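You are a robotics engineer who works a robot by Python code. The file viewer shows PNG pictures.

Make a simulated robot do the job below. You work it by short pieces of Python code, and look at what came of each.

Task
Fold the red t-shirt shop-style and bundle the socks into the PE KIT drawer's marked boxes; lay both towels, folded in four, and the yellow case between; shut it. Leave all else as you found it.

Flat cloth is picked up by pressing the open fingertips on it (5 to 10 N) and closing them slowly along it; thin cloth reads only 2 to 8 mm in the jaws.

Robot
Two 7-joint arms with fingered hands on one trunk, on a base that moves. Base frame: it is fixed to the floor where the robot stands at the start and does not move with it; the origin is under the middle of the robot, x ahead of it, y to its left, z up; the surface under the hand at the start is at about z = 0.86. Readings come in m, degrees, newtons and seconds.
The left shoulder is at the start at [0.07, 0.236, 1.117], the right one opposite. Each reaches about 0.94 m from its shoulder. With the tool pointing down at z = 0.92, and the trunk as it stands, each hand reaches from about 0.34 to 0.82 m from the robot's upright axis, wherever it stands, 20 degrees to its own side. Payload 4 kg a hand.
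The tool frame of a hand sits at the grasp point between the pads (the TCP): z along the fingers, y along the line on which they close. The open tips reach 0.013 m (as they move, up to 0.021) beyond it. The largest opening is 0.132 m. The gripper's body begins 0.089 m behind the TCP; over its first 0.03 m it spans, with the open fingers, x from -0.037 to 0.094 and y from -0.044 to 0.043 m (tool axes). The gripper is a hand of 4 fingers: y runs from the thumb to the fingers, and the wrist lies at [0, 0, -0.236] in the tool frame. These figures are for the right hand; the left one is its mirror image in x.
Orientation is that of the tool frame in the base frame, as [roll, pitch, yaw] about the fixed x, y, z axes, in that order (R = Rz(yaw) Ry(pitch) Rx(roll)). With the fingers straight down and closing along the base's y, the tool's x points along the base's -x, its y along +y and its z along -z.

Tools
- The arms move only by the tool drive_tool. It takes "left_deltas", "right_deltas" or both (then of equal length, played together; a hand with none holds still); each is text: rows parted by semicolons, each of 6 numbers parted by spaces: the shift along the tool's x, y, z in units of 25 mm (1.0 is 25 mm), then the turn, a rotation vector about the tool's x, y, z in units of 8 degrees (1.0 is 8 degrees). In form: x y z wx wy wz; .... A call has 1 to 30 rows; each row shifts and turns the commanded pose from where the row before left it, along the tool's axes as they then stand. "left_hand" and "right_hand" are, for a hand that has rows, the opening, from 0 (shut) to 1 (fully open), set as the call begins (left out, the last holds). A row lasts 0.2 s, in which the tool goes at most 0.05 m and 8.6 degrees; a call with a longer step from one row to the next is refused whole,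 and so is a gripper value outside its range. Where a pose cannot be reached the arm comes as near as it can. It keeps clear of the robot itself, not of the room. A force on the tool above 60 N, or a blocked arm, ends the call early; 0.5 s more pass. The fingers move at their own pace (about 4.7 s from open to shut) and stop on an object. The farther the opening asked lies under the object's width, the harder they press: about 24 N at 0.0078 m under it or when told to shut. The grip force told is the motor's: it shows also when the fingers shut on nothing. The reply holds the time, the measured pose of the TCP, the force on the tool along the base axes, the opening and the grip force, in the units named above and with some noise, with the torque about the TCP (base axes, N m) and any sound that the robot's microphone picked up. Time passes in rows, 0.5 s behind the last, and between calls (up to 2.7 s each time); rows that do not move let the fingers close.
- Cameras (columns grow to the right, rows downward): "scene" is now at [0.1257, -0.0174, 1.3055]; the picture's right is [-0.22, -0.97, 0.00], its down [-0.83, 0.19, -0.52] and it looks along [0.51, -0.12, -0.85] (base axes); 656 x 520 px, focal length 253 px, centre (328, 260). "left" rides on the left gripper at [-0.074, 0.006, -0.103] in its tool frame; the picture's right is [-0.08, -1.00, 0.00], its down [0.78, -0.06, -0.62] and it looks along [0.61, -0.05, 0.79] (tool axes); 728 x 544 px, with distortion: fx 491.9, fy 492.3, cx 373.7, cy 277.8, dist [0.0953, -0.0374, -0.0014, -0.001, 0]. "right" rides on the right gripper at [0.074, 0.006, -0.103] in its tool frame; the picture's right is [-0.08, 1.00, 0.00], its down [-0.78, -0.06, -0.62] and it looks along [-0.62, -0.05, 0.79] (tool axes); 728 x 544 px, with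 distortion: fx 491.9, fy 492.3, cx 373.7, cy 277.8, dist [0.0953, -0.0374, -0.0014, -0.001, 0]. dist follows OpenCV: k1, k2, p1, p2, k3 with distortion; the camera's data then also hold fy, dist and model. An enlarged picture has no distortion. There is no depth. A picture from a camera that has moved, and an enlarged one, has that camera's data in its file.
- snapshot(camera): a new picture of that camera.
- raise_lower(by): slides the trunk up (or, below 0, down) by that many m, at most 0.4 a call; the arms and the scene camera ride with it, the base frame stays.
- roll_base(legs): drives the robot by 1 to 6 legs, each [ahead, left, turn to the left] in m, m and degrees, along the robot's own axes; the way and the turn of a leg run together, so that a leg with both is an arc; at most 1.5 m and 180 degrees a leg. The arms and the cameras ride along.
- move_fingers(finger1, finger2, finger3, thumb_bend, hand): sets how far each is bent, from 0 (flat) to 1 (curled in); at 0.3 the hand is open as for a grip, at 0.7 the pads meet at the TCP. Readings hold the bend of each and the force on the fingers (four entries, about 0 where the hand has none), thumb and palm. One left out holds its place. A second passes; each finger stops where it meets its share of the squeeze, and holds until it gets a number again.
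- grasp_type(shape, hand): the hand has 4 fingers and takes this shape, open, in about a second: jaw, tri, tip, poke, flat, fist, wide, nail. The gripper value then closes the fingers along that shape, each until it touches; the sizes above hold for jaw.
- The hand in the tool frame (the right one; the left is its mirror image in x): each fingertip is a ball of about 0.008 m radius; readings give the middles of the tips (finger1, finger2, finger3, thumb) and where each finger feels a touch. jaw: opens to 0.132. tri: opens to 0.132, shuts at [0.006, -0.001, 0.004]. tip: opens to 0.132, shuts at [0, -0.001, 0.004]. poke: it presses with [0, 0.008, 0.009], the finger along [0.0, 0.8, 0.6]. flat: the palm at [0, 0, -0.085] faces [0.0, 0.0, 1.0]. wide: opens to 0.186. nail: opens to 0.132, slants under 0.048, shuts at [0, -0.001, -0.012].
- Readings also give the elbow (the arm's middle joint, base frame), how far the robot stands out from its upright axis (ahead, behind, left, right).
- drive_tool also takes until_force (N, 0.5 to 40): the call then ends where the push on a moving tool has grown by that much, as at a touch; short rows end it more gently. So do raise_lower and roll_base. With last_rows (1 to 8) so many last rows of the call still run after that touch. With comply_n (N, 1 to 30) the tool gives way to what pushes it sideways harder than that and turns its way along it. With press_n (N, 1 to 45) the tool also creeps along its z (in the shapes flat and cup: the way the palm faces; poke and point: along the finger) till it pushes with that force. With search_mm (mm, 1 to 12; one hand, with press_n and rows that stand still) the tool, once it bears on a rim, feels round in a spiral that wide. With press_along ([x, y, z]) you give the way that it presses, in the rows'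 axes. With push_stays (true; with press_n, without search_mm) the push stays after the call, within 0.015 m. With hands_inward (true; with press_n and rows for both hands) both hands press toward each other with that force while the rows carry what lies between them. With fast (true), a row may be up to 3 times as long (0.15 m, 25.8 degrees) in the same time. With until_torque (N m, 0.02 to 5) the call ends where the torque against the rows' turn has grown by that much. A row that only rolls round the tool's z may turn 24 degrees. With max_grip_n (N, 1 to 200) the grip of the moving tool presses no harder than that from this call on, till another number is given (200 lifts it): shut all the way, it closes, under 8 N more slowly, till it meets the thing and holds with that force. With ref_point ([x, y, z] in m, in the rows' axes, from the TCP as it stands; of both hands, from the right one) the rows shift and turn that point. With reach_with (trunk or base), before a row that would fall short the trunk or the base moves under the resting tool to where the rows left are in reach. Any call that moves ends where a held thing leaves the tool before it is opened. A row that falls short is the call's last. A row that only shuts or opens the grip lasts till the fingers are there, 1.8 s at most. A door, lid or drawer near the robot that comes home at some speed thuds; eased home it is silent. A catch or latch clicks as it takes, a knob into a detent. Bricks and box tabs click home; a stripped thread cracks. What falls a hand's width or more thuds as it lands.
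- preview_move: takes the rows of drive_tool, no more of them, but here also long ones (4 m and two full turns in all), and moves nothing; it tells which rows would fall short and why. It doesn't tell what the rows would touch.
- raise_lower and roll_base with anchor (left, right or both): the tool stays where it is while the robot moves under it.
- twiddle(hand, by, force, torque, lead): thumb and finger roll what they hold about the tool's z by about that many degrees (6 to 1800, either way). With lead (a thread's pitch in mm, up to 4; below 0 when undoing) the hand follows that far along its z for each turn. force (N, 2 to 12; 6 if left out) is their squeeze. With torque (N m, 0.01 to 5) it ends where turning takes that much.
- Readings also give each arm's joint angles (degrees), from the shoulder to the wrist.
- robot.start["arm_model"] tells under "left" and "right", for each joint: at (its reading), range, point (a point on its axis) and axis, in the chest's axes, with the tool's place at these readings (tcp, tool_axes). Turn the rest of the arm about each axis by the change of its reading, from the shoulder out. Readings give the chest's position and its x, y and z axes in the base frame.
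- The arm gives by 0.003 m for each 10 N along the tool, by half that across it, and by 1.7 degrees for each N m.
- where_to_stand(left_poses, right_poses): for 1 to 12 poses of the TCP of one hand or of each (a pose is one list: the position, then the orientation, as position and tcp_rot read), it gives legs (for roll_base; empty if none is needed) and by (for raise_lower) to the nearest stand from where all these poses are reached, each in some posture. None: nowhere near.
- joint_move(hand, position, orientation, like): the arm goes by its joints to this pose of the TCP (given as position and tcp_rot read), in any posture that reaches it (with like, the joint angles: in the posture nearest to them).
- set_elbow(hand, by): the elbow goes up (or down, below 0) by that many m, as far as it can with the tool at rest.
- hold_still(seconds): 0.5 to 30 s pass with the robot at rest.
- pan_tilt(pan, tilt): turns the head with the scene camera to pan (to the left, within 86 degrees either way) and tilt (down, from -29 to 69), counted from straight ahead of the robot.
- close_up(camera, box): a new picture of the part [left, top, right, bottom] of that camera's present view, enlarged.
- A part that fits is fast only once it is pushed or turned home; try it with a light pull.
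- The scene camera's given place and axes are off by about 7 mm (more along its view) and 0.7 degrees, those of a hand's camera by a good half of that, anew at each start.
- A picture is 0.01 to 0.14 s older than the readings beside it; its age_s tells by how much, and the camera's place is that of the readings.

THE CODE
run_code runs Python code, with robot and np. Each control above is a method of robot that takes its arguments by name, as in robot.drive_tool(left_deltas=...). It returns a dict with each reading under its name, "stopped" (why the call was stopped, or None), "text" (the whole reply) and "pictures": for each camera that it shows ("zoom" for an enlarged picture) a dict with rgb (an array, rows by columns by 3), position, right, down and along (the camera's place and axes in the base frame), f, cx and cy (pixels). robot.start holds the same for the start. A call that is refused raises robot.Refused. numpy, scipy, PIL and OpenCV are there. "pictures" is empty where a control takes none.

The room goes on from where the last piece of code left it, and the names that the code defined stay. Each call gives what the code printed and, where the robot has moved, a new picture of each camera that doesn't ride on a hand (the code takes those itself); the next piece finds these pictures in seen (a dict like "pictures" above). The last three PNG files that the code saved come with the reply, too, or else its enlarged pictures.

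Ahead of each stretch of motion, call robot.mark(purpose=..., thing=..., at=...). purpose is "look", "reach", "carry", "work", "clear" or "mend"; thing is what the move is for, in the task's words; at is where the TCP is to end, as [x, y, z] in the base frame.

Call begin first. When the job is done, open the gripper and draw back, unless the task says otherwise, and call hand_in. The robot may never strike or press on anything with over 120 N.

Request:
begin()

```text
The code runs in /workdir/runs/start0.
time_s: 0.0
left_position: [0.6124, 0.1536, 0.9263]
left_tcp_rot: [179.7, 0.2, -179.7]
left_wrist_force: [0.0, 0.0, 0.0]
left_torque: [0.0, 0.0, 0.0]
left_width: 0.1318
left_grip_force: 0.1
left_shape: jaw
left_bend: [0.3, 0.3, 0.3, 0.3]
left_finger forces: [0.0, 0.1, 0.1, 0.0, 0.0, 0.1]
left_fingertips: [[-0.0234, 0.0748, 0.0049], [-0.0002, 0.0741, 0.0057], [0.0231, 0.074, 0.0047], [-0.0005, -0.0761, 0.0034]]
left_joint angles: [124.7, 16.6, -129.2, 81.2, -67.6, 36.4, -119.4]
left_elbow: [0.3611, 0.311, 1.2939]
right_position: [0.5232, -0.3697, 0.8833]
right_tcp_rot: [179.9, -0.1, -179.8]
right_wrist_force: [0.0, 0.0, 0.0]
right_torque: [0.0, 0.0, 0.0]
right_width: 0.1318
right_grip_force: 0.0
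right_shape: jaw
right_bend: [0.3, 0.3, 0.3, 0.3]
right_finger forces: [0.0, 0.0, 0.0, 0.0, 0.0, 0.0]
right_fingertips: [[0.0225, 0.0745, 0.005], [0.0006, 0.0736, 0.0055], [-0.0223, 0.0741, 0.0044], [-0.0004, -0.0761, 0.0036]]
right_joint angles: [-44.0, 132.7, 35.8, 102.2, -67.0, 25.0, 45.4]
right_elbow: [0.261, -0.4783, 1.2792]
trunk travel left (down, up): [-0.596, 0.344]
robot x, y, heading: [0.0013, 0.0006, 0.1]
stands out: [0.71, 0.29, 0.39, 0.56]
chest position: [0.0042, -0.0011, 1.117]
chest axes: [[1.0, 0.0, -0.0039], [0.0, 1.0, 0.0009], [0.0039, -0.0009, 1.0]]
head pan, tilt: [-13.0, 58.5]
at 0 s; pictures: scene
```

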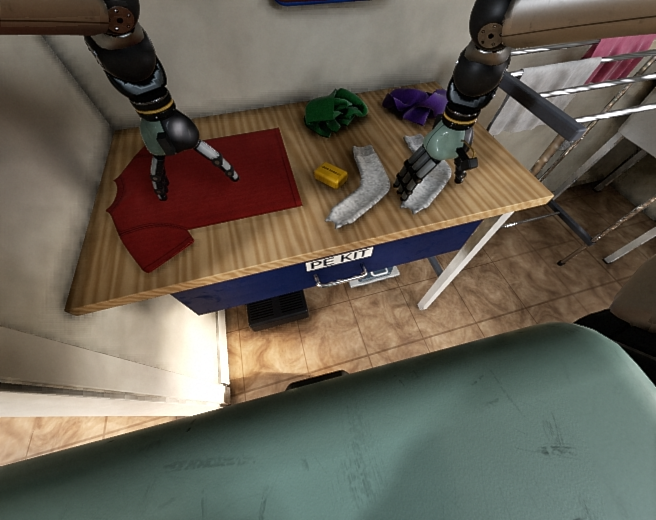

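```python
import numpy as np, cv2
from PIL import Image
print(robot.start.keys())
p=robot.start['pictures']['scene']
print({k:v for k,v in p.items() if k!='rgb'})
print(robot.start['arm_model'])
r=robot.close_up(camera='scene',box=[60,90,320,320])
Image.fromarray(r['pictures']['zoom']['rgb']).save('a.png')
print(r['text'])
r=robot.close_up(camera='scene',box=[280,70,500,250])
Image.fromarray(r['pictures']['zoom']['rgb']).save('b.png')
r=robot.close_up(camera='scene',box=[160,200,500,350])
Image.fromarray(r['pictures']['zoom']['rgb']).save('c.png')
```

```text
dict_keys(['stopped', 'text', 'time_s', 'left_position', 'left_tcp_rot', 'left_wrist_force', 'left_torque', 'left_width', 'left_grip_force', 'left_shape', 'left_bend', 'left_finger forces', 'left_fingertips', 'left_joint angles', 'left_elbow', 'right_position', 'right_tcp_rot', 'right_wrist_force', 'right_torque', 'right_width', 'right_grip_force', 'right_shape', 'right_bend', 'right_finger forces', 'right_fingertips', 'right_joint angles', 'right_elbow', 'trunk travel left (down, up)', 'robot x, y, heading', 'stands out', 'chest position', 'chest axes', 'head pan, tilt', 'pictures', 'arm_model'])
{'position': array([ 0.1257, -0.0174,  1.3055]), 'right': array([-0.2246, -0.9744,  0.    ]), 'down': array([-0.8332,  0.192 , -0.5186]), 'along': array([ 0.5053, -0.1165, -0.855 ]), 'f': 253.0, 'cx': 328.0, 'cy': 260.0, 'age_s': 0.086}
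{'left': {'at': [124.75, 16.58, -129.17, 81.19, -67.6, 36.4, -119.39], 'range': [[-66.0, 170.0], [-23.0, 147.0], [-147.0, 147.0], [2.0, 144.0], [-84.0, 84.0], [-115.0, 115.0], [-172.0, 172.0]], 'point': [[0.0657, 0.1632, 0.0004], [0.0657, 0.2365, 0.0003], [0.1475, 0.2663, 0.0575], [0.3555, 0.3125, 0.1788], [0.5614, 0.1314, 0.1133], [0.6026, 0.1546, 0.0506], [0.6032, 0.1547, -0.0044]], 'axis': [[0.0, -1.0, 0.0009], [-0.5731, 0.0007, 0.8195], [-0.7854, -0.2859, -0.549], [0.2966, 0.6047, -0.7392], [-0.6929, -0.3964, -0.6023], [-0.4946, 0.8691, -0.003], [-0.0111, -0.0029, 0.9999]], 'slides': [False, False, False, False, False, False, False], 'tcp': [0.6052, 0.1553, -0.1857], 'tool_axes': [[-0.9999, -0.0044, -0.0111], [-0.0045, 1.0, 0.0028], [0.0111, 0.0029, -0.9999]]}, 'right': {'at': [-43.99, 132.69, 35.78, 102.21, -66.99, 24.99, 45.44], 'range': [[-66.0, 170.0], [-23.0, 147.0], [-147.0, 147.0], [2.0, 144.0], [-84.0, 84.0], [-115.0, 115.0], [-172.0, 172.0]], 'point': [[0.0657, -0.1613, 0.0007], [0.0657, -0.2345, 0.0007], [0.1146, -0.3111, 0.0518], [0.2563, -0.4772, 0.1632], [0.4906, -0.3451, 0.0787], [0.5147, -0.3683, 0.0077], [0.5151, -0.3682, -0.0473]], 'axis': [[0.0, -1.0, 0.0009], [-0.7222, 0.0006, 0.6917], [0.469, -0.7346, 0.4903], [-0.0097, 0.5508, 0.8345], [0.6453, -0.6341, 0.4261], [0.6993, 0.7148, 0.0048], [0.0063, 0.0006, -1.0]], 'slides': [False, False, False, False, False, False, False], 'tcp': [0.5162, -0.3681, -0.2286], 'tool_axes': [[-1.0, -0.0033, -0.0063], [-0.0033, 1.0, 0.0005], [0.0063, 0.0006, -1.0]]}}
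2.26 times; it has an f, cx and cy of its own
at 0 s; pictures: a.png, b.png, c.png
```

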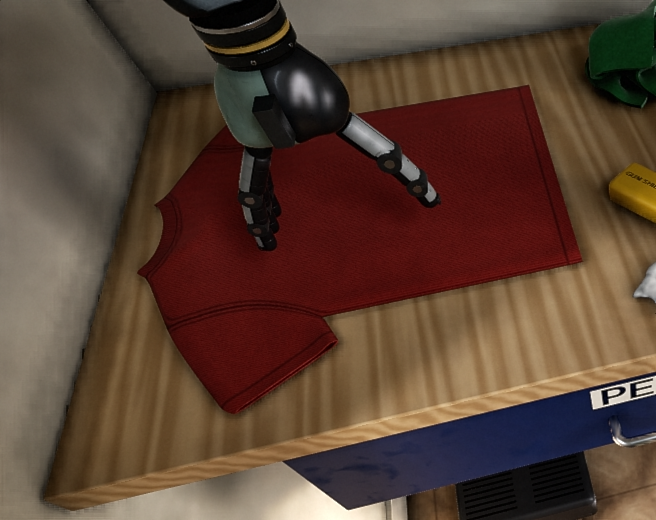

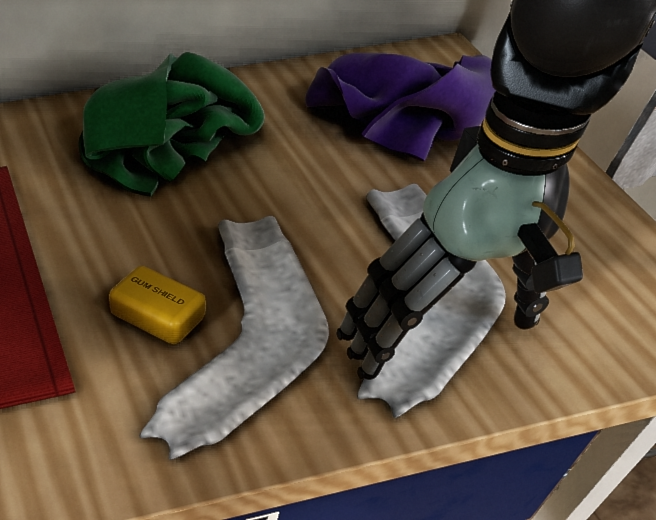

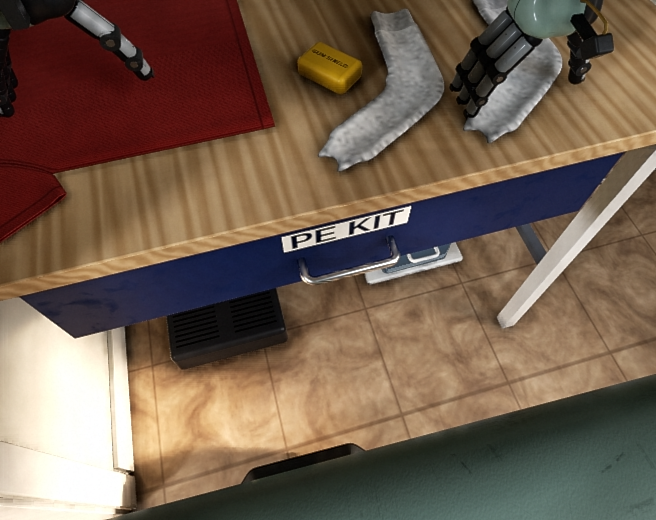

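```python
def save(r,name,key=None):
    pics=r['pictures']
    k=key or list(pics)[0]
    Image.fromarray(pics[k]['rgb']).save(name)
    return pics[k]
L0=save(robot.snapshot(camera='left'),'a.png')
R0=save(robot.snapshot(camera='right'),'b.png')
z=save(robot.close_up(camera='scene',box=[240,0,400,100]),'c.png')
print({k:v for k,v in L0.items() if k!='rgb'})
print({k:v for k,v in R0.items() if k!='rgb'})
print({k:v for k,v in z.items() if k!='rgb'})
```

```text
{'position': array([0.6868, 0.1592, 1.0285]), 'right': array([ 0.0815, -0.9966, -0.0051]), 'down': array([-0.7865, -0.0674,  0.6139]), 'along': array([-0.6122, -0.0461, -0.7894]), 'f': 491.9, 'cx': 373.7, 'cy': 277.8, 'fy': 492.3, 'dist': array([ 0.0953, -0.0374, -0.0014, -0.001 ,  0.    ]), 'model': 'radial', 'age_s': 0.094}
{'position': array([ 0.4493, -0.3648,  0.9865]), 'right': array([0.0743, 0.9972, 0.0029]), 'down': array([ 0.7862, -0.0604,  0.615 ]), 'along': array([ 0.6135, -0.0434, -0.7886]), 'f': 491.9, 'cx': 373.7, 'cy': 277.8, 'fy': 492.3, 'dist': array([ 0.0953, -0.0374, -0.0014, -0.001 ,  0.    ]), 'model': 'radial', 'age_s': 0.09}
{'position': array([ 0.1257, -0.0174,  1.3055]), 'right': array([-0.2246, -0.9744,  0.    ]), 'down': array([-0.8332,  0.192 , -0.5186]), 'along': array([ 0.5053, -0.1165, -0.855 ]), 'f': 1037.3, 'cx': 360.8, 'cy': 1066.0, 'age_s': 0.086}
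at 0 s; pictures: a.png, b.png, c.png
```

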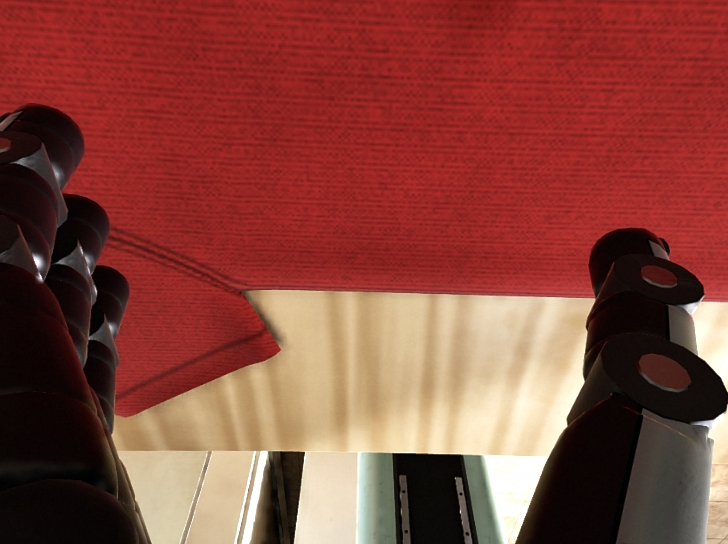

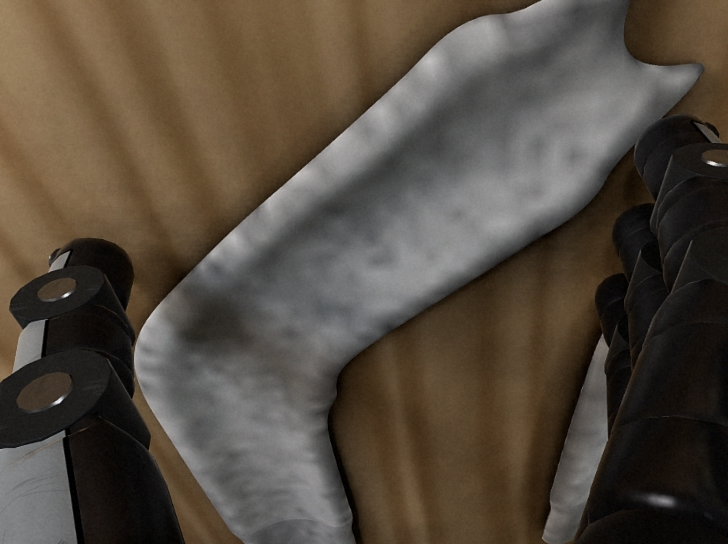

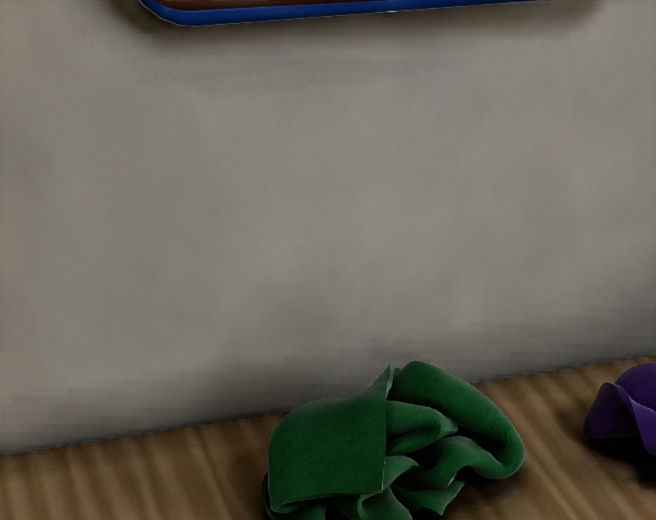

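```python
from scipy.spatial.transform import Rotation as Rot
def ray(p,u,v):
    if 'dist' in p and p.get('dist') is not None:
        K=np.array([[p['f'],0,p['cx']],[0,p.get('fy',p['f']),p['cy']],[0,0,1]])
        xy=cv2.undistortPoints(np.array([[[u,v]]],float),K,np.array(p['dist'],float))[0,0]
    else:
        xy=np.array([(u-p['cx'])/p['f'],(v-p['cy'])/p.get('fy',p['f'])])
    d=xy[0]*np.array(p['right'])+xy[1]*np.array(p['down'])+np.array(p['along'])
    return np.array(p['position'],float),d/np.linalg.norm(d)
def hit(p,u,v,z):
    o,d=ray(p,u,v); t=(z-o[2])/d[2]; return o+t*d
def proj(p,P):
    P=np.atleast_2d(np.array(P,float))-np.array(p['position'])
    x=P@np.array(p['right']);y=P@np.array(p['down']);z=P@np.array(p['along'])
    x=x/z;y=y/z
    if 'dist' in p and p.get('dist') is not None:
        k1,k2,p1,p2,k3=p['dist'];r2=x*x+y*y;g=1+k1*r2+k2*r2**2+k3*r2**3
        x,y=x*g+2*p1*x*y+p2*(r2+2*x*x),y*g+p1*(r2+2*y*y)+2*p2*x*y
    return np.stack([p['cx']+p['f']*x,p['cy']+p.get('fy',p['f'])*y],1)
def tri(*obs):
    A=np.zeros((3,3));b=np.zeros(3);rs=[]
    for p,u,v in obs:
        o,d=ray(p,u,v);M=np.eye(3)-np.outer(d,d);A+=M;b+=M@o;rs.append((o,M))
    X=np.linalg.solve(A,b)
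    return X,[round(float(np.linalg.norm(M@(X-o))),4) for o,M in rs]
np.set_printoptions(precision=4,suppress=True,linewidth=150)
S0=robot.start['pictures']['scene']
Za=robot.close_up(camera='scene',box=[60,90,320,320])['pictures']['zoom']
Zb=robot.close_up(camera='scene',box=[280,70,500,250])['pictures']['zoom']
Zc=robot.close_up(camera='scene',box=[160,200,500,350])['pictures']['zoom']
print('armpit',tri((Za,323,316),(L0,245,291)))
print('sleeve corner',tri((Za,337,342),(L0,280,350)))
print('sleeve corner2',tri((Za,234,413),(L0,122,417)))
print('sock tip',tri((Zb,359,396),(R0,702,66)))
```

```text
armpit (array([0.5393, 0.2082, 0.8554]), [0.0016, 0.0016])
sleeve corner (array([0.503 , 0.1933, 0.8561]), [0.0013, 0.0013])
sleeve corner2 (array([0.4434, 0.2804, 0.8559]), [0.0005, 0.0005])
sock tip (array([ 0.4957, -0.2828,  0.8522]), [0.0029, 0.0029])
at 0 s; pictures: 008_zoom.png, 009_zoom.png, 010_zoom.png
```

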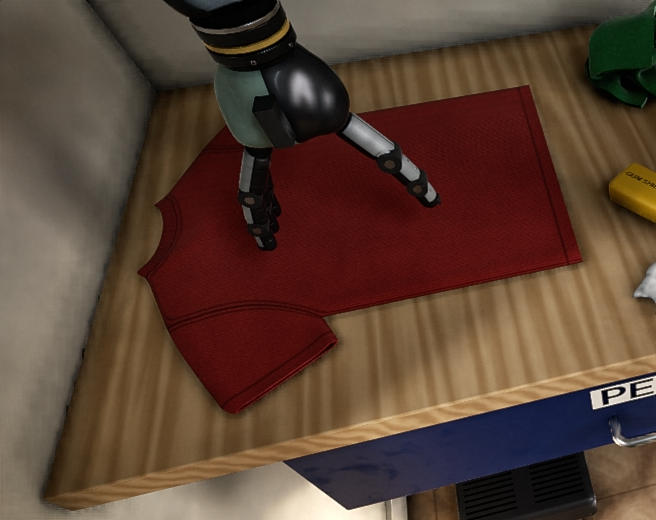

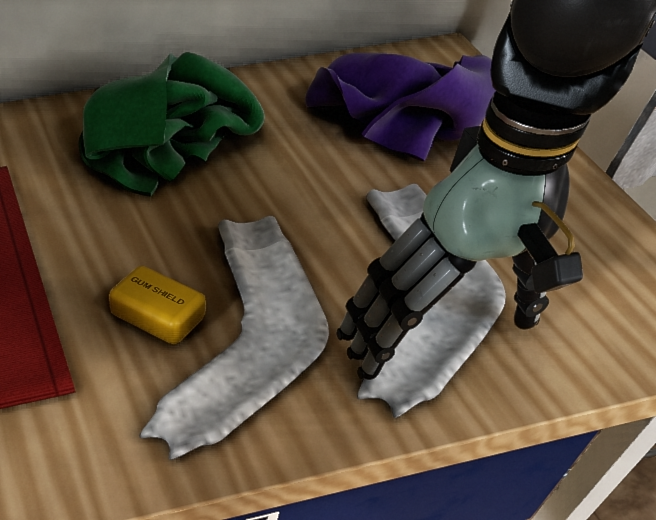

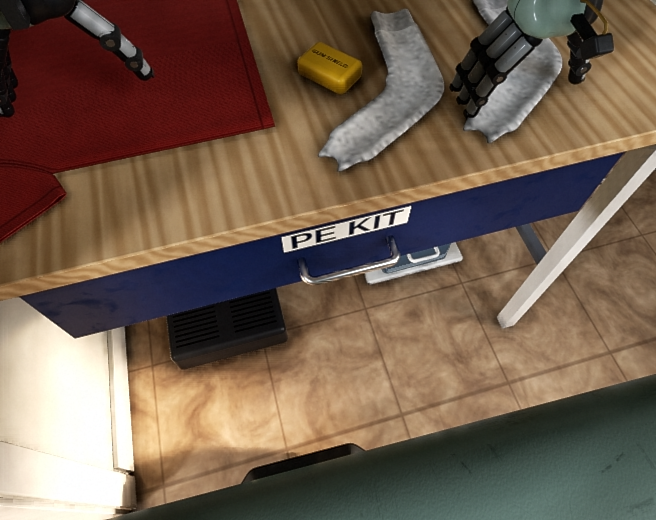

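```python
ZT=0.853
def ortho(pics,z=None,xr=(0.3,1.0),yr=(-0.8,0.5),res=0.001,grid=0.05,name=None):
    z=ZT if z is None else z
    xs=np.arange(xr[1],xr[0],-res);ys=np.arange(yr[1],yr[0],-res)
    X,Y=np.meshgrid(xs,ys,indexing='ij')
    P=np.stack([X.ravel(),Y.ravel(),np.full(X.size,z)],1)
    out=np.zeros(X.shape+(3,),np.uint8)
    if isinstance(pics,dict):pics=[pics]
    for p in pics:
        uv=proj(p,P).astype(np.float32)
        front=((P-np.array(p['position']))@np.array(p['along'])>0.01).reshape(X.shape)
        if p.get('dist') is not None:
            Q=P-np.array(p['position']);zz=Q@np.array(p['along'])
            front&=(((Q@np.array(p['right']))**2+(Q@np.array(p['down']))**2)<1.3*zz**2).reshape(X.shape)
        mu=uv[:,0].reshape(X.shape);mv=uv[:,1].reshape(X.shape)
        h,w=p['rgb'].shape[:2]
        ok=front&(mu>=0)&(mu<w-1)&(mv>=0)&(mv<h-1)
        im=cv2.remap(np.ascontiguousarray(p['rgb']),mu,mv,cv2.INTER_LINEAR)
        out[ok]=im[ok]
    if grid:
        ov=out.copy()
        for x in np.arange(np.ceil(xr[0]/grid)*grid,xr[1],grid):
            r=int(round((xr[1]-x)/res));cv2.line(ov,(0,r),(out.shape[1],r),(0,255,255),1)
        for y in np.arange(np.ceil(yr[0]/grid)*grid,yr[1],grid):
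            c=int(round((yr[1]-y)/res));cv2.line(ov,(c,0),(c,out.shape[0]),(0,255,255),1)
        out=cv2.addWeighted(ov,0.3,out,0.7,0)
        for x in np.arange(np.ceil(xr[0]/grid)*grid,xr[1],grid):
            r=int(round((xr[1]-x)/res));cv2.putText(out,'%.2f'%x,(2,r-2),0,0.4,(255,255,0),1)
        for y in np.arange(np.ceil(yr[0]/grid)*grid,yr[1],grid):
            c=int(round((yr[1]-y)/res));cv2.putText(out,'%.2f'%y,(c-16,12),0,0.4,(255,255,0),1)
    if name:Image.fromarray(out).save(name)
    return out
o=ortho([S0,Za,Zb,Zc],name='a.png')
for n,(p,u,v) in dict(tbl_FL=(S0,65,310),tbl_FR=(S0,553,196),tbl_BL=(S0,113,130),tbl_BR=(S0,435,81),hem_near=(Za,582,262),hem_far=(Za,528,86),neck1=(Za,137,272),neck2=(Za,155,205),shoulder=(Za,168,330)).items():
    print(n,hit(p,u,v,ZT))
```

```text
tbl_FL [0.397  0.4242 0.853 ]
tbl_FR [ 0.4485 -0.6623  0.853 ]
tbl_BL [0.9901 0.4538 0.853 ]
tbl_BR [ 1.0526 -0.6334  0.853 ]
hem_near [ 0.5552 -0.0531  0.853 ]
hem_far [ 0.8873 -0.0374  0.853 ]
neck1 [0.6462 0.4047 0.853 ]
neck2 [0.751 0.407 0.853]
shoulder [0.558  0.3585 0.853 ]
at 0 s; pictures: a.png
```

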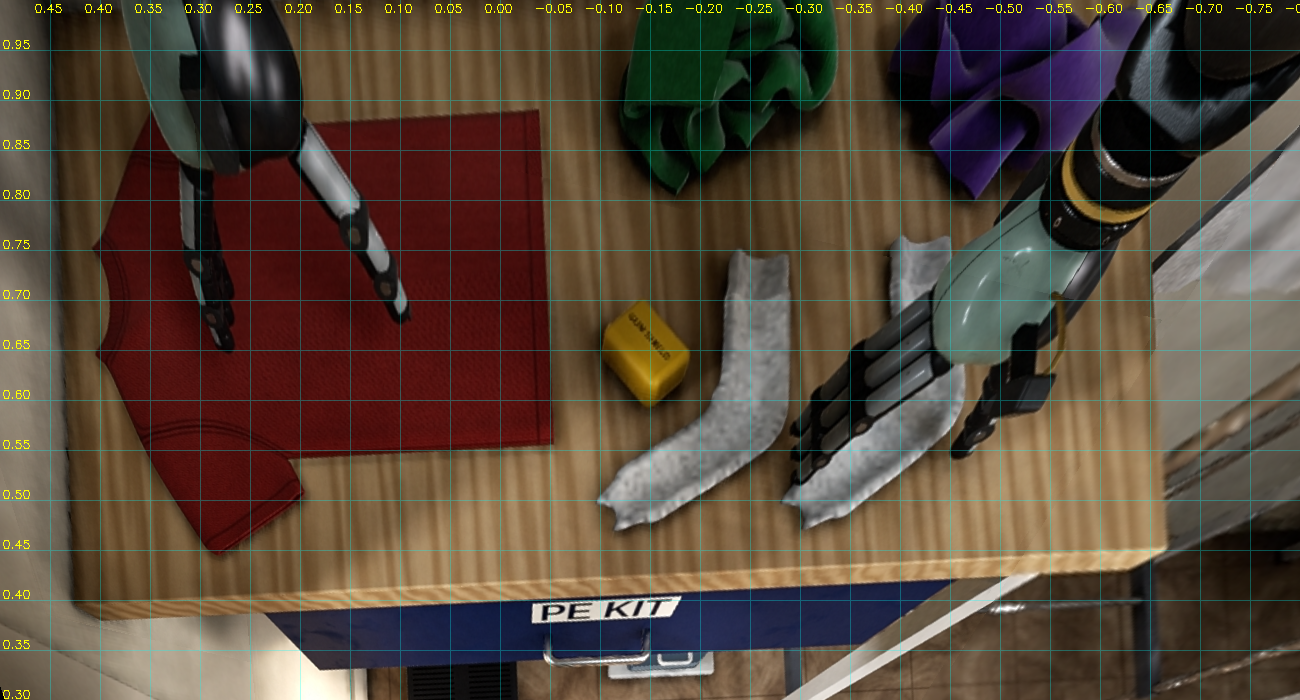

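```python
robot.mark(purpose='look',thing='wall board and table',at=[0.6124,0.1536,0.9263])
r=robot.pan_tilt(pan=-8,tilt=30)
print(r['text'])
S1=r['pictures']['scene']
```

```text
time_s: 1.3
left_position: [0.6121, 0.1537, 0.926]
left_tcp_rot: [179.7, 0.1, -179.7]
left_wrist_force: [0.0, 0.2, -0.1]
left_torque: [-0.02, 0.0, -0.01]
left_width: 0.1318
left_grip_force: 0.2
left_shape: jaw
left_bend: [0.3, 0.3, 0.3, 0.3]
left_finger forces: [0.0, 0.1, 0.1, 0.1, 0.1, 0.1]
left_fingertips: [[-0.0234, 0.0748, 0.0049], [-0.0002, 0.0741, 0.0057], [0.0231, 0.074, 0.0047], [-0.0005, -0.0761, 0.0034]]
left_joint angles: [124.7, 16.5, -129.2, 81.2, -67.6, 36.4, -119.4]
left_elbow: [0.3611, 0.311, 1.2939]
right_position: [0.5235, -0.3693, 0.8831]
right_tcp_rot: [179.8, -0.1, -179.8]
right_wrist_force: [0.0, -0.1, 0.1]
right_torque: [0.01, 0.01, 0.0]
right_width: 0.1318
right_grip_force: 0.1
right_shape: jaw
right_bend: [0.3, 0.3, 0.3, 0.3]
right_finger forces: [0.0, 0.0, 0.1, 0.0, 0.1, 0.0]
right_fingertips: [[0.0225, 0.0745, 0.005], [0.0006, 0.0736, 0.0055], [-0.0223, 0.0741, 0.0044], [-0.0004, -0.0761, 0.0036]]
right_joint angles: [-44.1, 132.8, 35.8, 102.1, -67.0, 25.1, 45.4]
right_elbow: [0.262, -0.4778, 1.2791]
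trunk travel left (down, up): [-0.596, 0.344]
robot x, y, heading: [0.0013, 0.0006, 0.1]
stands out: [0.71, 0.29, 0.39, 0.56]
chest position: [0.0042, -0.0011, 1.117]
chest axes: [[1.0, 0.0, -0.0039], [0.0, 1.0, 0.0009], [0.0039, -0.0009, 1.0]]
head pan, tilt: [-8.1, 30.0]
Traceback (most recent call last):
  File "code5", line 5, in <module>
    S1=r['pictures']['scene']
       ~~~~~~~~~~~~~^^^^^^^^^
KeyError: 'scene'
at 1 s; pictures: scene
```

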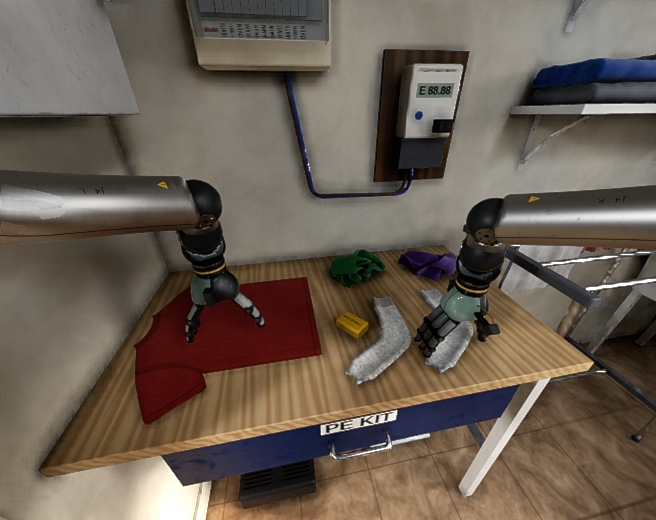

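```python
S1=seen['scene'];print({k:v for k,v in S1.items() if k!='rgb'})
def zoom(box,name=None,cam='scene'):
    p=robot.close_up(camera=cam,box=list(box))['pictures']['zoom']
    if name:Image.fromarray(p['rgb']).save(name)
    return p
def snap(cam,name=None):
    p=robot.snapshot(camera=cam)['pictures'][cam]
    if name:Image.fromarray(p['rgb']).save(name)
    return p
H1=zoom([305,385,425,480],'a.png')
N1=zoom([115,280,245,385],'b.png')
W1=zoom([0,0,260,280],'c.png')
```

```text
{'position': array([ 0.1517, -0.0149,  1.3486]), 'right': array([-0.1407, -0.99  , -0.0003]), 'down': array([-0.4986,  0.0712, -0.8639]), 'along': array([ 0.8553, -0.1214, -0.5037]), 'f': 253.0, 'cx': 328.0, 'cy': 260.0, 'age_s': 0.077}
at 1 s; pictures: a.png, b.png, c.png
```

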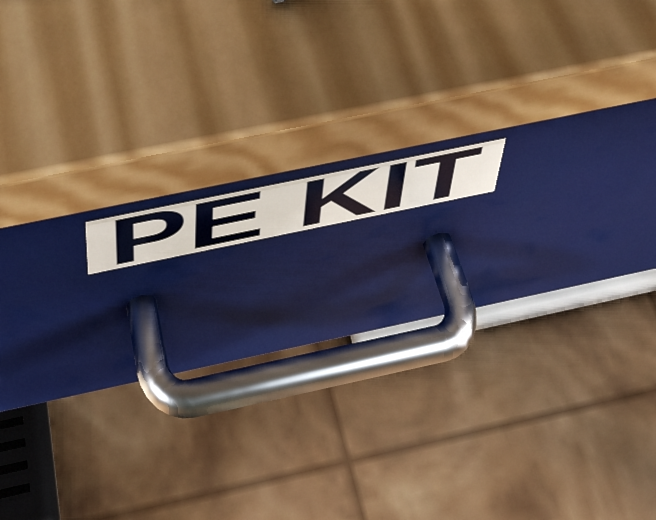

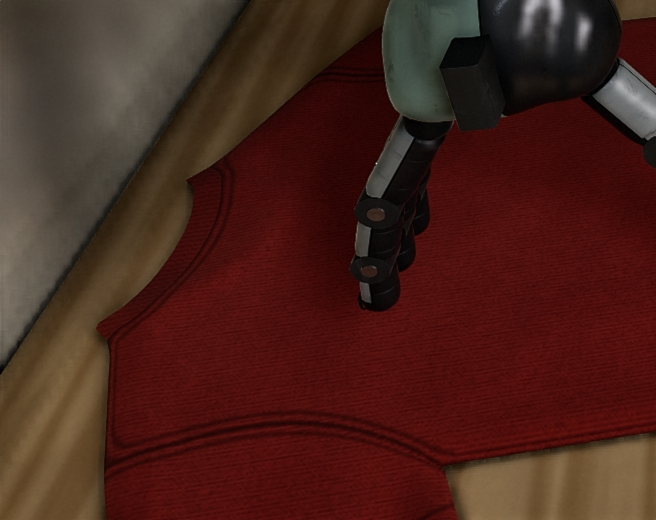

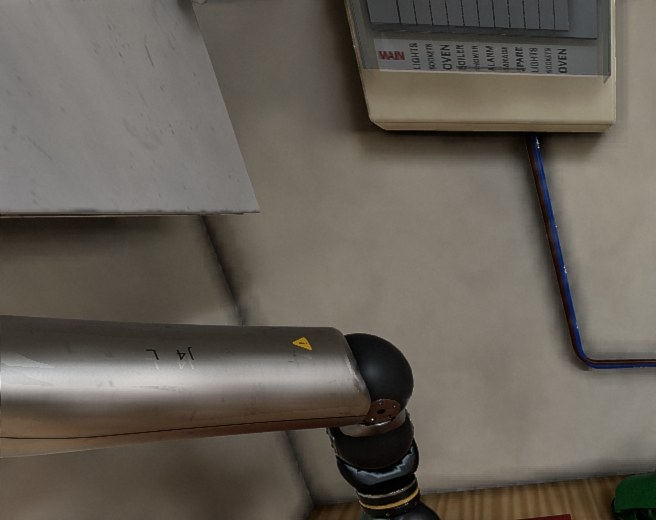

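```python
print('post L',tri((Zc,302,262),(H1,141,303)))
print('post R',tri((Zc,391,241),(H1,438,240)))
print('label TL',tri((Zc,281,237),(H1,86,222)))
print('label TR',tri((Zc,411,206),(H1,505,139)))
print('bar L',tri((Zc,311,281),(H1,178,399)))
print('bar R',tri((Zc,395,259),(H1,455,338)))
# table front edge
for u,v in [(0,177),(300,127),(650,53)]: print(hit(H1,u,v,ZT))
for u,v in [(41,470),(593,361)]: print(hit(S1,u,v,ZT))
def hitplane(p,u,v,P0,n):
    o,d=ray(p,u,v);n=np.array(n,float);return o+d*((np.array(P0)-o)@n)/(d@n)
a=np.radians(2.7);EX=np.array([np.cos(a),np.sin(a),0]);EY=np.array([-np.sin(a),np.cos(a),0])
for off in (0,0.01,0.02):
    P0=np.array([0.423,-0.12,ZT])+EX*off
    print(off,[hitplane(H1,u,v,P0,EX) for u,v in [(141,303),(438,240),(86,222),(0,228),(0,410)]])
    print([hitplane(S0,u,v,P0,EX) for u,v in [(171,293),(198,315),(484,219),(459,250)]])
```

```text
post L (array([ 0.4325, -0.0591,  0.7173]), [0.0018, 0.0018])
post R (array([ 0.4499, -0.1937,  0.6923]), [0.0019, 0.0019])
label TL (array([ 0.4077, -0.035 ,  0.8345]), [0.0022, 0.0022])
label TR (array([ 0.4156, -0.1905,  0.833 ]), [0.002, 0.002])
bar L (array([ 0.3727, -0.0614,  0.7804]), [0.0032, 0.0032])
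bar R (array([ 0.3761, -0.1642,  0.7842]), [0.0012, 0.0012])
[ 0.4174 -0.0088  0.853 ]
[ 0.4195 -0.1153  0.853 ]
[ 0.4277 -0.2509  0.853 ]
[0.3958 0.4159 0.853 ]
[ 0.4488 -0.6746  0.853 ]
0 [array([ 0.4201, -0.0589,  0.7455]), array([ 0.4259, -0.1811,  0.7451]), array([ 0.4191, -0.0382,  0.8123]), array([ 0.4177, -0.0073,  0.8199]), array([ 0.4174, -0.001 ,  0.6837])]
[array([0.4055, 0.2505, 0.8238]), array([0.4054, 0.2536, 0.6898]), array([ 0.4403, -0.4866,  0.8222]), array([ 0.4403, -0.486 ,  0.6834])]
0.01 [array([ 0.4302, -0.0605,  0.7229]), array([ 0.4362, -0.1873,  0.7224]), array([ 0.4292, -0.0391,  0.7922]), array([ 0.4277, -0.007 ,  0.8   ]), array([ 0.4274, -0.0005,  0.6587])]
[array([0.4151, 0.2597, 0.8073]), array([0.415 , 0.2629, 0.6687]), array([ 0.4511, -0.5026,  0.8057]), array([ 0.451 , -0.5021,  0.6621])]
0.02 [array([ 0.4403, -0.0622,  0.7002]), array([ 0.4465, -0.1935,  0.6997]), array([ 0.4392, -0.0399,  0.772 ]), array([ 0.4377, -0.0067,  0.7802]), array([0.4374, 0.0001, 0.6337])]
[array([0.4247, 0.2689, 0.7908]), array([0.4245, 0.2721, 0.6476]), array([ 0.4618, -0.5187,  0.7891]), array([ 0.4618, -0.5181,  0.6408])]
at 1 s; pictures: none, as the robot has not moved
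```

```python
from scipy.spatial.transform import Slerp
from scipy.interpolate import CubicSpline, PchipInterpolator
ST={'r':r if 'left_position' in r else robot.start}
def upd(r):
    if 'left_position' in r: ST['r']=r
    return r
def pose(h):
    r=ST['r'];return np.array(r[h+'_position'],float),Rot.from_euler('xyz',r[h+'_tcp_rot'],degrees=True).as_matrix()
def Rz(d):return Rot.from_euler('z',d,degrees=True).as_matrix()
def Rax(ax,d):
    ax=np.array(ax,float);return Rot.from_rotvec(ax/np.linalg.norm(ax)*np.radians(d)).as_matrix()
def frame(z,y):
    z=np.array(z,float);z/=np.linalg.norm(z);y=np.array(y,float);y=y-z*(y@z);y/=np.linalg.norm(y)
    return np.stack([np.cross(y,z),y,z],1)
def down(ang,tilt=0,tdir=0):
    "tool y (thumb->fingers) at azimuth ang; fingers then leaned by tilt so that they point towards azimuth tdir"
    R=frame([0,0,-1],[np.cos(np.radians(ang)),np.sin(np.radians(ang)),0])
    if tilt: 
        t=np.radians(tdir);R=Rax([np.sin(t),-np.cos(t),0],tilt)@R
    return R
def eul(R):return Rot.from_matrix(R).as_euler('xyz',degrees=True)
def rows_from(p0,R0,poses):
    out=[]
    for p,R in poses:
        d=R0.T@(np.array(p)-p0)/0.025;w=np.degrees(Rot.from_matrix(R0.T@R).as_rotvec())/8
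        out.append(np.r_[d,w]);p0,R0=np.array(p),R
    return out
def txt(rows):return '; '.join(' '.join('%.4f'%x for x in r) for r in rows)
def plan(wps,v=0.04,w=7.5,ease=True,smooth=True,starts=None,nmin=1):
    "wps: {hand:[(p,R),...]} equal lengths -> {hand:[poses per row]}"
    hs=list(wps);full={}
    for h in hs:
        p,R=(starts or {}).get(h) or pose(h);L=[(p,R)]
        for q,Q in wps[h]:
            L.append((L[-1][0] if q is None else np.array(q,float),L[-1][1] if Q is None else Q))
        full[h]=L
    n=len(full[hs[0]]);dur=[]
    for i in range(n-1):
        dur.append(max(1e-3,max(max(np.linalg.norm(full[h][i+1][0]-full[h][i][0])/v,np.degrees(Rot.from_matrix(full[h][i][1].T@full[h][i+1][1]).magnitude())/w) for h in hs)))
    T=np.r_[0,np.cumsum(dur)]
    fp={h:(PchipInterpolator(T,np.array([a for a,b in full[h]]),axis=0) if smooth and n>2 else (lambda t,h=h:np.stack([np.interp(t,T,np.array([a for a,b in full[h]])[:,k]) for k in range(3)],-1))) for h in hs}
    fr={h:Slerp(T,Rot.from_matrix([b for a,b in full[h]])) for h in hs}
    tt=np.linspace(0,T[-1],600);c=np.zeros(599)
    for h in hs:
        P=fp[h](tt);Q=fr[h](tt)
        c=np.maximum(c,np.maximum(np.linalg.norm(np.diff(P,axis=0),axis=1)/v,np.degrees((Q[:-1].inv()*Q[1:]).magnitude())/w))
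    C=np.r_[0,np.cumsum(c+1e-9)]
    N=max(nmin,int(np.ceil(C[-1]+(1.0 if ease and C[-1]>1.5 else 0))))
    st=np.ones(N)
    if ease and N>=3: st[0]=st[-1]=0.5
    s=np.cumsum(st)/st.sum()*C[-1];ts=np.clip(np.interp(s,C,tt),0,T[-1]);ts[-1]=T[-1]
    return {h:list(zip(fp[h](ts),fr[h](ts).as_matrix())) for h in hs},{h:full[h][0] for h in hs}
def brief(r,hs=('left','right')):
    s='t=%.1f stop=%s base=%s chestz=%.3f'%(r['time_s'],r['stopped'],r['robot x, y, heading'],r['chest position'][2])
    for h in hs:
        s+='\n %s p=%s rot=%s F=%s w=%.4f g=%.1f elb=%s\n   q=%s ff=%s'%(h,r[h+'_position'],r[h+'_tcp_rot'],r[h+'_wrist_force'],r[h+'_width'],r[h+'_grip_force'],r[h+'_elbow'],r[h+'_joint angles'],r[h+'_finger forces'])
    known=set(robot.start.keys())
    ex=[l for l in r['text'].split('\n') if l.split(':')[0] not in known]
    print(s+('\n  '+' | '.join(ex) if ex else ''))
def preview(wps,starts=None,**k):
    P,S=plan(wps,**k)
    n=len(next(iter(P.values())));idx=list(range(n)) if n<=30 else list(np.round(np.linspace(0,n-1,30)).astype(int))
    a={h+'_deltas':txt(rows_from(*S[h],[P[h][i] for i in idx])) for h in P}
    r=robot.preview_move(**a);print(n,'rows:',r['text']);return r
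def go(wps,grip=None,v=0.04,w=7.5,ease=True,smooth=True,tail=0,quiet=False,nmin=1,starts=None,**kw):
    P,S=plan(wps,v,w,ease,smooth,starts=starts,nmin=nmin)
    rows={h:rows_from(*S[h],P[h])+[np.zeros(6)]*tail for h in P}
    n=len(next(iter(rows.values())));k=int(np.ceil(n/30));cuts=np.round(np.linspace(0,n,k+1)).astype(int)
    for i in range(k):
        a={h+'_deltas':txt(rows[h][cuts[i]:cuts[i+1]]) for h in rows}
        if grip and i==0:
            for h in grip:a[h+'_hand']=float(grip[h])
        r=upd(robot.drive_tool(**a,**kw))
        if r['stopped']:break
    if not quiet or r['stopped']:brief(r,list(P))
    return r
print(hit(H1,178,399,0.745),hit(H1,455,338,0.745),hit(H1,320,370,0.745))
for tilt in (35,50):
    Rh=down(2.7,tilt,2.7);Ph=np.array([0.385,-0.122,0.745])
    print(tilt,eul(Rh))
    preview({'right':[([0.50,-0.34,0.95],None),([0.36,-0.18,0.90],Rh),(Ph-0.06*Rh[:,2],Rh),(Ph,Rh)]})
```

```text
[ 0.3871 -0.0677  0.745 ] [ 0.3916 -0.1759  0.745 ] [ 0.3886 -0.1221  0.745 ]
35 [145.    0.   92.7]
20 rows: right hand would fall short: row 10, 11, 12, 13, 14, 15, 16, 17, 18 (row 10: joint 4 at its end (1 is at the shoulder); short by 0.016 m and 7.0 degrees; another posture of the arm reaches the last pose; with reach_with the robot looks for a place from which the rows are in reach)
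right fingertips at the last pose, as now bent (base frame): [[0.446, -0.096, 0.784], [0.447, -0.119, 0.784], [0.448, -0.142, 0.784], [0.325, -0.125, 0.699]]
50 [130.   -0.   92.7]
21 rows: right hand would fall short: row 9, 10, 11, 12, 13, 14, 15, 16, 17, 18, 19 (row 9: joint 4 at its end (1 is at the shoulder); short by 0.004 m and 2.0 degrees; another posture of the arm reaches the last pose; with reach_with the robot looks for a place from which the rows are in reach)
right fingertips at the last pose, as now bent (base frame): [[0.434, -0.096, 0.799], [0.435, -0.119, 0.799], [0.436, -0.142, 0.799], [0.338, -0.124, 0.686]]
at 1 s; pictures: scene
```

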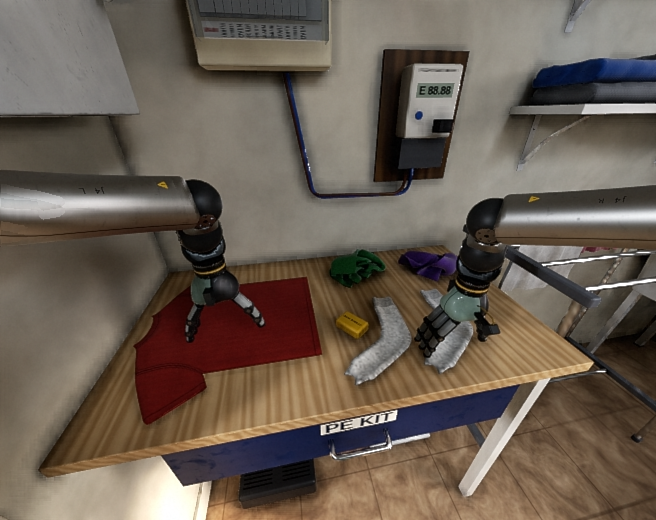

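```python
AM=robot.start['arm_model']
def chestT(r=None):
    r=r or ST['r'];return np.array(r['chest position']),np.array(r['chest axes']).T
def fk(h,q,ch=None):
    m=AM[h];R=np.eye(3);t=np.zeros(3);pts=[];axs=[]
    for i in range(7):
        a=np.array(m['axis'][i]);a/=np.linalg.norm(a);p=np.array(m['point'][i])
        pts.append(R@p+t);axs.append(R@a)
        Ri=Rot.from_rotvec(a*np.radians(q[i]-m['at'][i])).as_matrix()
        t=R@(p-Ri@p)+t;R=R@Ri
    c,C=ch or chestT()
    P=C@(R@np.array(m['tcp'])+t)+c;Q=C@R@np.array(m['tool_axes']).T
    return P,Q,np.array(pts)@C.T+c,np.array(axs)@C.T
for h in('left','right'):
    P,Q,pts,axs=fk(h,ST['r'][h+'_joint angles']);print(P,eul(Q));print(pts)
Rh=down(2.7,40,2.7)
robot.mark(purpose='reach',thing='PE KIT drawer handle',at=[0.389,-0.122,0.745])
r=go({'right':[([0.525,-0.365,0.915],None),([0.58,-0.28,0.95],down(2.7,25,2.7))]},grip={'right':0.4})
r=upd(robot.roll_base(legs=[[-0.32,-0.02,0]]));brief(r)
r=upd(robot.pan_tilt(pan=-8,tilt=42))
```

```text
[0.6084 0.1541 0.9284] [ 179.7131    0.3488 -179.8137]
[[0.0699 0.1621 1.1173]
 [0.0699 0.2354 1.1173]
 [0.152  0.265  1.1741]
 [0.3606 0.3108 1.2945]
 [0.566  0.1296 1.2276]
 [0.6069 0.1529 1.1647]
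 [0.6073 0.1531 1.1097]]
[ 0.5196 -0.3687  0.8857] [ 179.9149    0.0181 -179.7809]
[[ 0.0699 -0.1624  1.1173]
 [ 0.0699 -0.2356  1.1172]
 [ 0.1192 -0.3121  1.1681]
 [ 0.2618 -0.478   1.2787]
 [ 0.4957 -0.3459  1.1932]
 [ 0.5195 -0.3691  1.122 ]
 [ 0.5195 -0.369   1.067 ]]
t=5.1 stop=None base=[0.0013, 0.0006, 0.1] chestz=1.117
 right p=[0.5784, -0.2799, 0.9509] rot=[155.1, 0.2, 92.9] F=[0.4, 0.1, 0.0] w=0.0533 g=0.0 elb=[0.2489, -0.489, 1.277]
   q=[-43.7, 129.3, 51.9, 116.1, -64.2, 3.3, 148.9] ff=[0.1, 0.0, 0.1, 0.0, 0.0, 0.1]
  right joints allow a turn about the tool's z of: [20.0, -330.0]
t=7.6 stop=None base=[-0.3171, -0.0184, 0.2] chestz=1.117
 left p=[0.2947, 0.1327, 0.9274] rot=[179.7, 0.2, -179.8] F=[0.1, 0.6, 0.1] w=0.1318 g=0.0 elb=[0.0441, 0.291, 1.295]
   q=[124.8, 16.6, -129.2, 81.2, -67.7, 36.4, -119.4] ff=[0.0, 0.1, 0.1, 0.0, 0.1, 0.0]
 right p=[0.2601, -0.3004, 0.9518] rot=[155.0, 0.2, 92.8] F=[0.4, 0.2, -0.2] w=0.0533 g=0.2 elb=[-0.0679, -0.5091, 1.2769]
   q=[-43.7, 129.3, 51.9, 116.2, -64.2, 3.3, 149.0] ff=[0.0, 0.0, 0.0, 0.0, 0.0, 0.0]
at 9 s; pictures: scene
```

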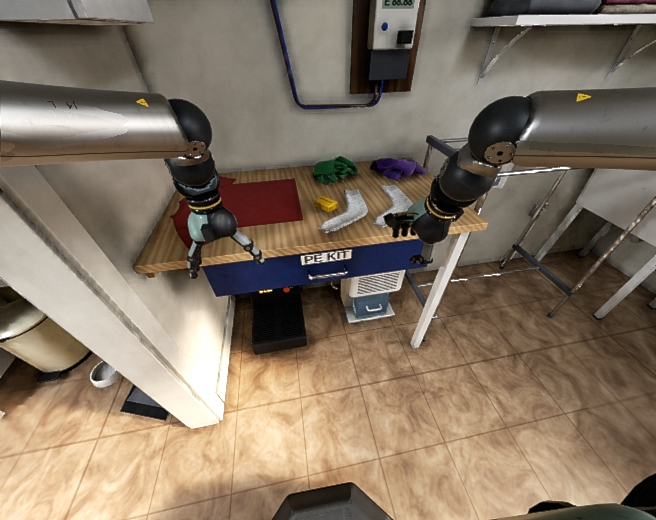

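```python
S2=seen['scene'];print({k:v for k,v in S2.items() if k!='rgb'})
H2=zoom([275,225,385,312],'a.png')
W2=zoom([0,0,200,160],'b.png')
T2=zoom([140,150,320,290],'c.png')
```

```text
{'position': array([-0.1732, -0.0338,  1.3294]), 'right': array([-0.1419, -0.9899, -0.0002]), 'down': array([-0.665 ,  0.0955, -0.7407]), 'along': array([ 0.7332, -0.105 , -0.6719]), 'f': 253.0, 'cx': 328.0, 'cy': 260.0, 'age_s': 0.097}
at 9 s; pictures: a.png, b.png, c.png
```

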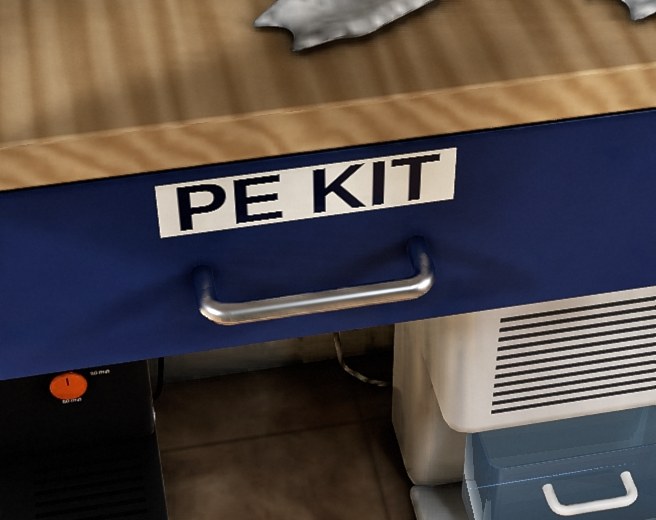

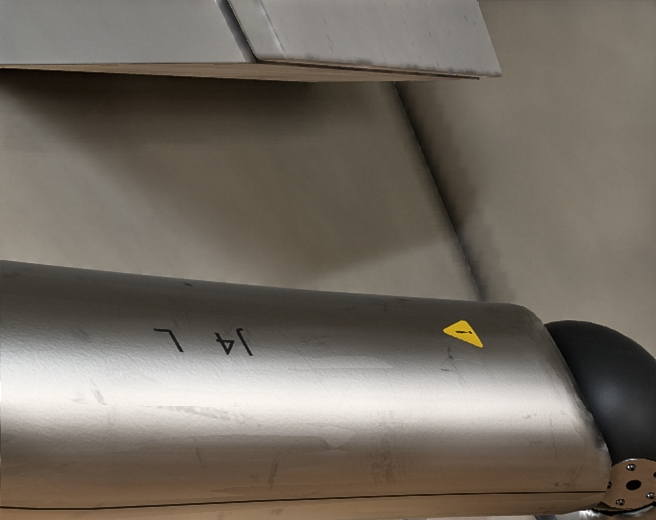

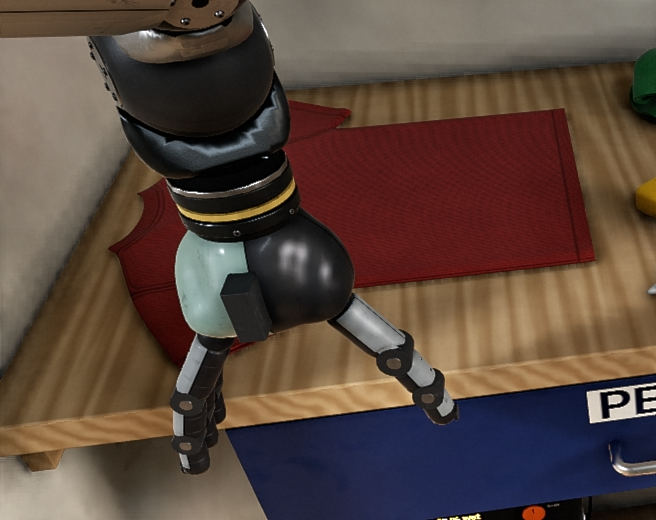

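```python
print('post L',tri((H2,203,270),(H1,141,303)))
print('post R',tri((H2,417,243),(H1,438,240)))
print('label TL',tri((H2,155,186),(H1,86,222)))
print('label TR',tri((H2,457,148),(H1,505,139)))
print('bar L',tri((H2,222,313),(H1,178,399)))
print('bar R',tri((H2,420,285),(H1,455,338)))
print('cab corner',tri((W2,501,76),(W1,259,211)))
print('hem near',tri((T2,595,261),(Za,582,262)))
print('hem far',tri((T2,564,108),(Za,528,86)))
print('neck',tri((T2,108,249),(Za,137,272),(N1,96,328)))
print('neck2',tri((T2,138,194),(Za,155,205),(N1,187,180)))
print('far armpit',hit(T2,339,126,0.855),'far cuff',hit(T2,351,111,0.855))
for u,v in [(257,62),(0,66),(400,82)]:
    o,d=ray(W2,u,v);print(d,[o+d*(y-o[1])/d[1] for y in (0.2,0.25,0.3,0.43)])
```

```text
post L (array([ 0.4171, -0.0572,  0.7519]), [0.0012, 0.0012])
post R (array([ 0.4228, -0.1776,  0.7511]), [0.0017, 0.0017])
label TL (array([ 0.4174, -0.0362,  0.8155]), [0.0018, 0.0018])
label TR (array([ 0.4228, -0.196 ,  0.8179]), [0.0017, 0.0017])
bar L (array([ 0.3846, -0.0652,  0.7508]), [0.002, 0.002])
bar R (array([ 0.3882, -0.1722,  0.753 ]), [0.0015, 0.0015])
cab corner (array([0.8667, 0.3142, 1.3455]), [0.0011, 0.0011])
hem near (array([ 0.5525, -0.0532,  0.8559]), [0.0003, 0.0003])
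hem far (array([ 0.8787, -0.0386,  0.8583]), [0.0014, 0.0014])
neck (array([0.6476, 0.4035, 0.8507]), [0.0004, 0.0026, 0.0026])
neck2 (array([0.7556, 0.4073, 0.8495]), [0.0004, 0.0026, 0.0024])
far armpit [0.8755 0.2184 0.855 ] far cuff [0.9143 0.2096 0.855 ]
[0.8883 0.4589 0.0198] [array([0.2794, 0.2   , 1.3395]), array([0.3762, 0.25  , 1.3417]), array([0.473 , 0.3   , 1.3438]), array([0.7247, 0.43  , 1.3494])]
[0.8179 0.5751 0.0159] [array([0.1593, 0.2   , 1.3359]), array([0.2304, 0.25  , 1.3372]), array([0.3016, 0.3   , 1.3386]), array([0.4864, 0.43  , 1.3422])]
[0.9236 0.3833 0.0098] [array([0.3901, 0.2   , 1.3354]), array([0.5106, 0.25  , 1.3367]), array([0.631 , 0.3   , 1.3379]), array([0.9442, 0.43  , 1.3413])]
at 9 s; pictures: none, as the robot has not moved
```

```python
Ph=np.array([0.386,-0.119,0.751])
for tilt in (45,55,65):
    Rh=down(2.7,tilt,2.7)
    preview({'right':[(Ph-0.06*Rh[:,2],Rh),(Ph,Rh),(Ph-0.36*EX,Rh)]})
```

```text
19 rows: right hand would fall short: row 6, 7, 8, 9, 11, 12, 13, 14, 15, 16, 17, 18, 19 (row 6: joint 1, 2 at its end (1 is at the shoulder); short by 0.04 m and 3.0 degrees; the last pose is in reach with the trunk moved by 0.05 m; with reach_with the robot looks for a place from which the rows are in reach)
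right fingertips at the last pose, as now bent (base frame): [[0.052, -0.112, 0.771], [0.053, -0.135, 0.771], [0.054, -0.158, 0.771], [0.002, -0.137, 0.723]]
19 rows: right hand would fall short: row 6, 7, 8, 9, 11, 12, 13, 14, 15, 16, 17, 18, 19 (row 6: joint 1, 2 at its end (1 is at the shoulder); short by 0.038 m and 5.0 degrees; the last pose is in reach with the trunk moved by 0.05 m; with reach_with the robot looks for a place from which the rows are in reach)
right fingertips at the last pose, as now bent (base frame): [[0.049, -0.112, 0.776], [0.05, -0.135, 0.776], [0.051, -0.158, 0.776], [0.008, -0.137, 0.72]]
19 rows: right hand would fall short: row 6, 7, 8, 9, 11, 12, 13, 14, 15, 16, 17, 18, 19 (row 6: joint 1, 2 at its end (1 is at the shoulder); short by 0.04 m and 7.0 degrees; another posture of the arm reaches the last pose; with reach_with the robot looks for a place from which the rows are in reach)
right fingertips at the last pose, as now bent (base frame): [[0.044, -0.112, 0.78], [0.045, -0.135, 0.78], [0.046, -0.158, 0.78], [0.014, -0.136, 0.717]]
at 9 s; pictures: scene
```

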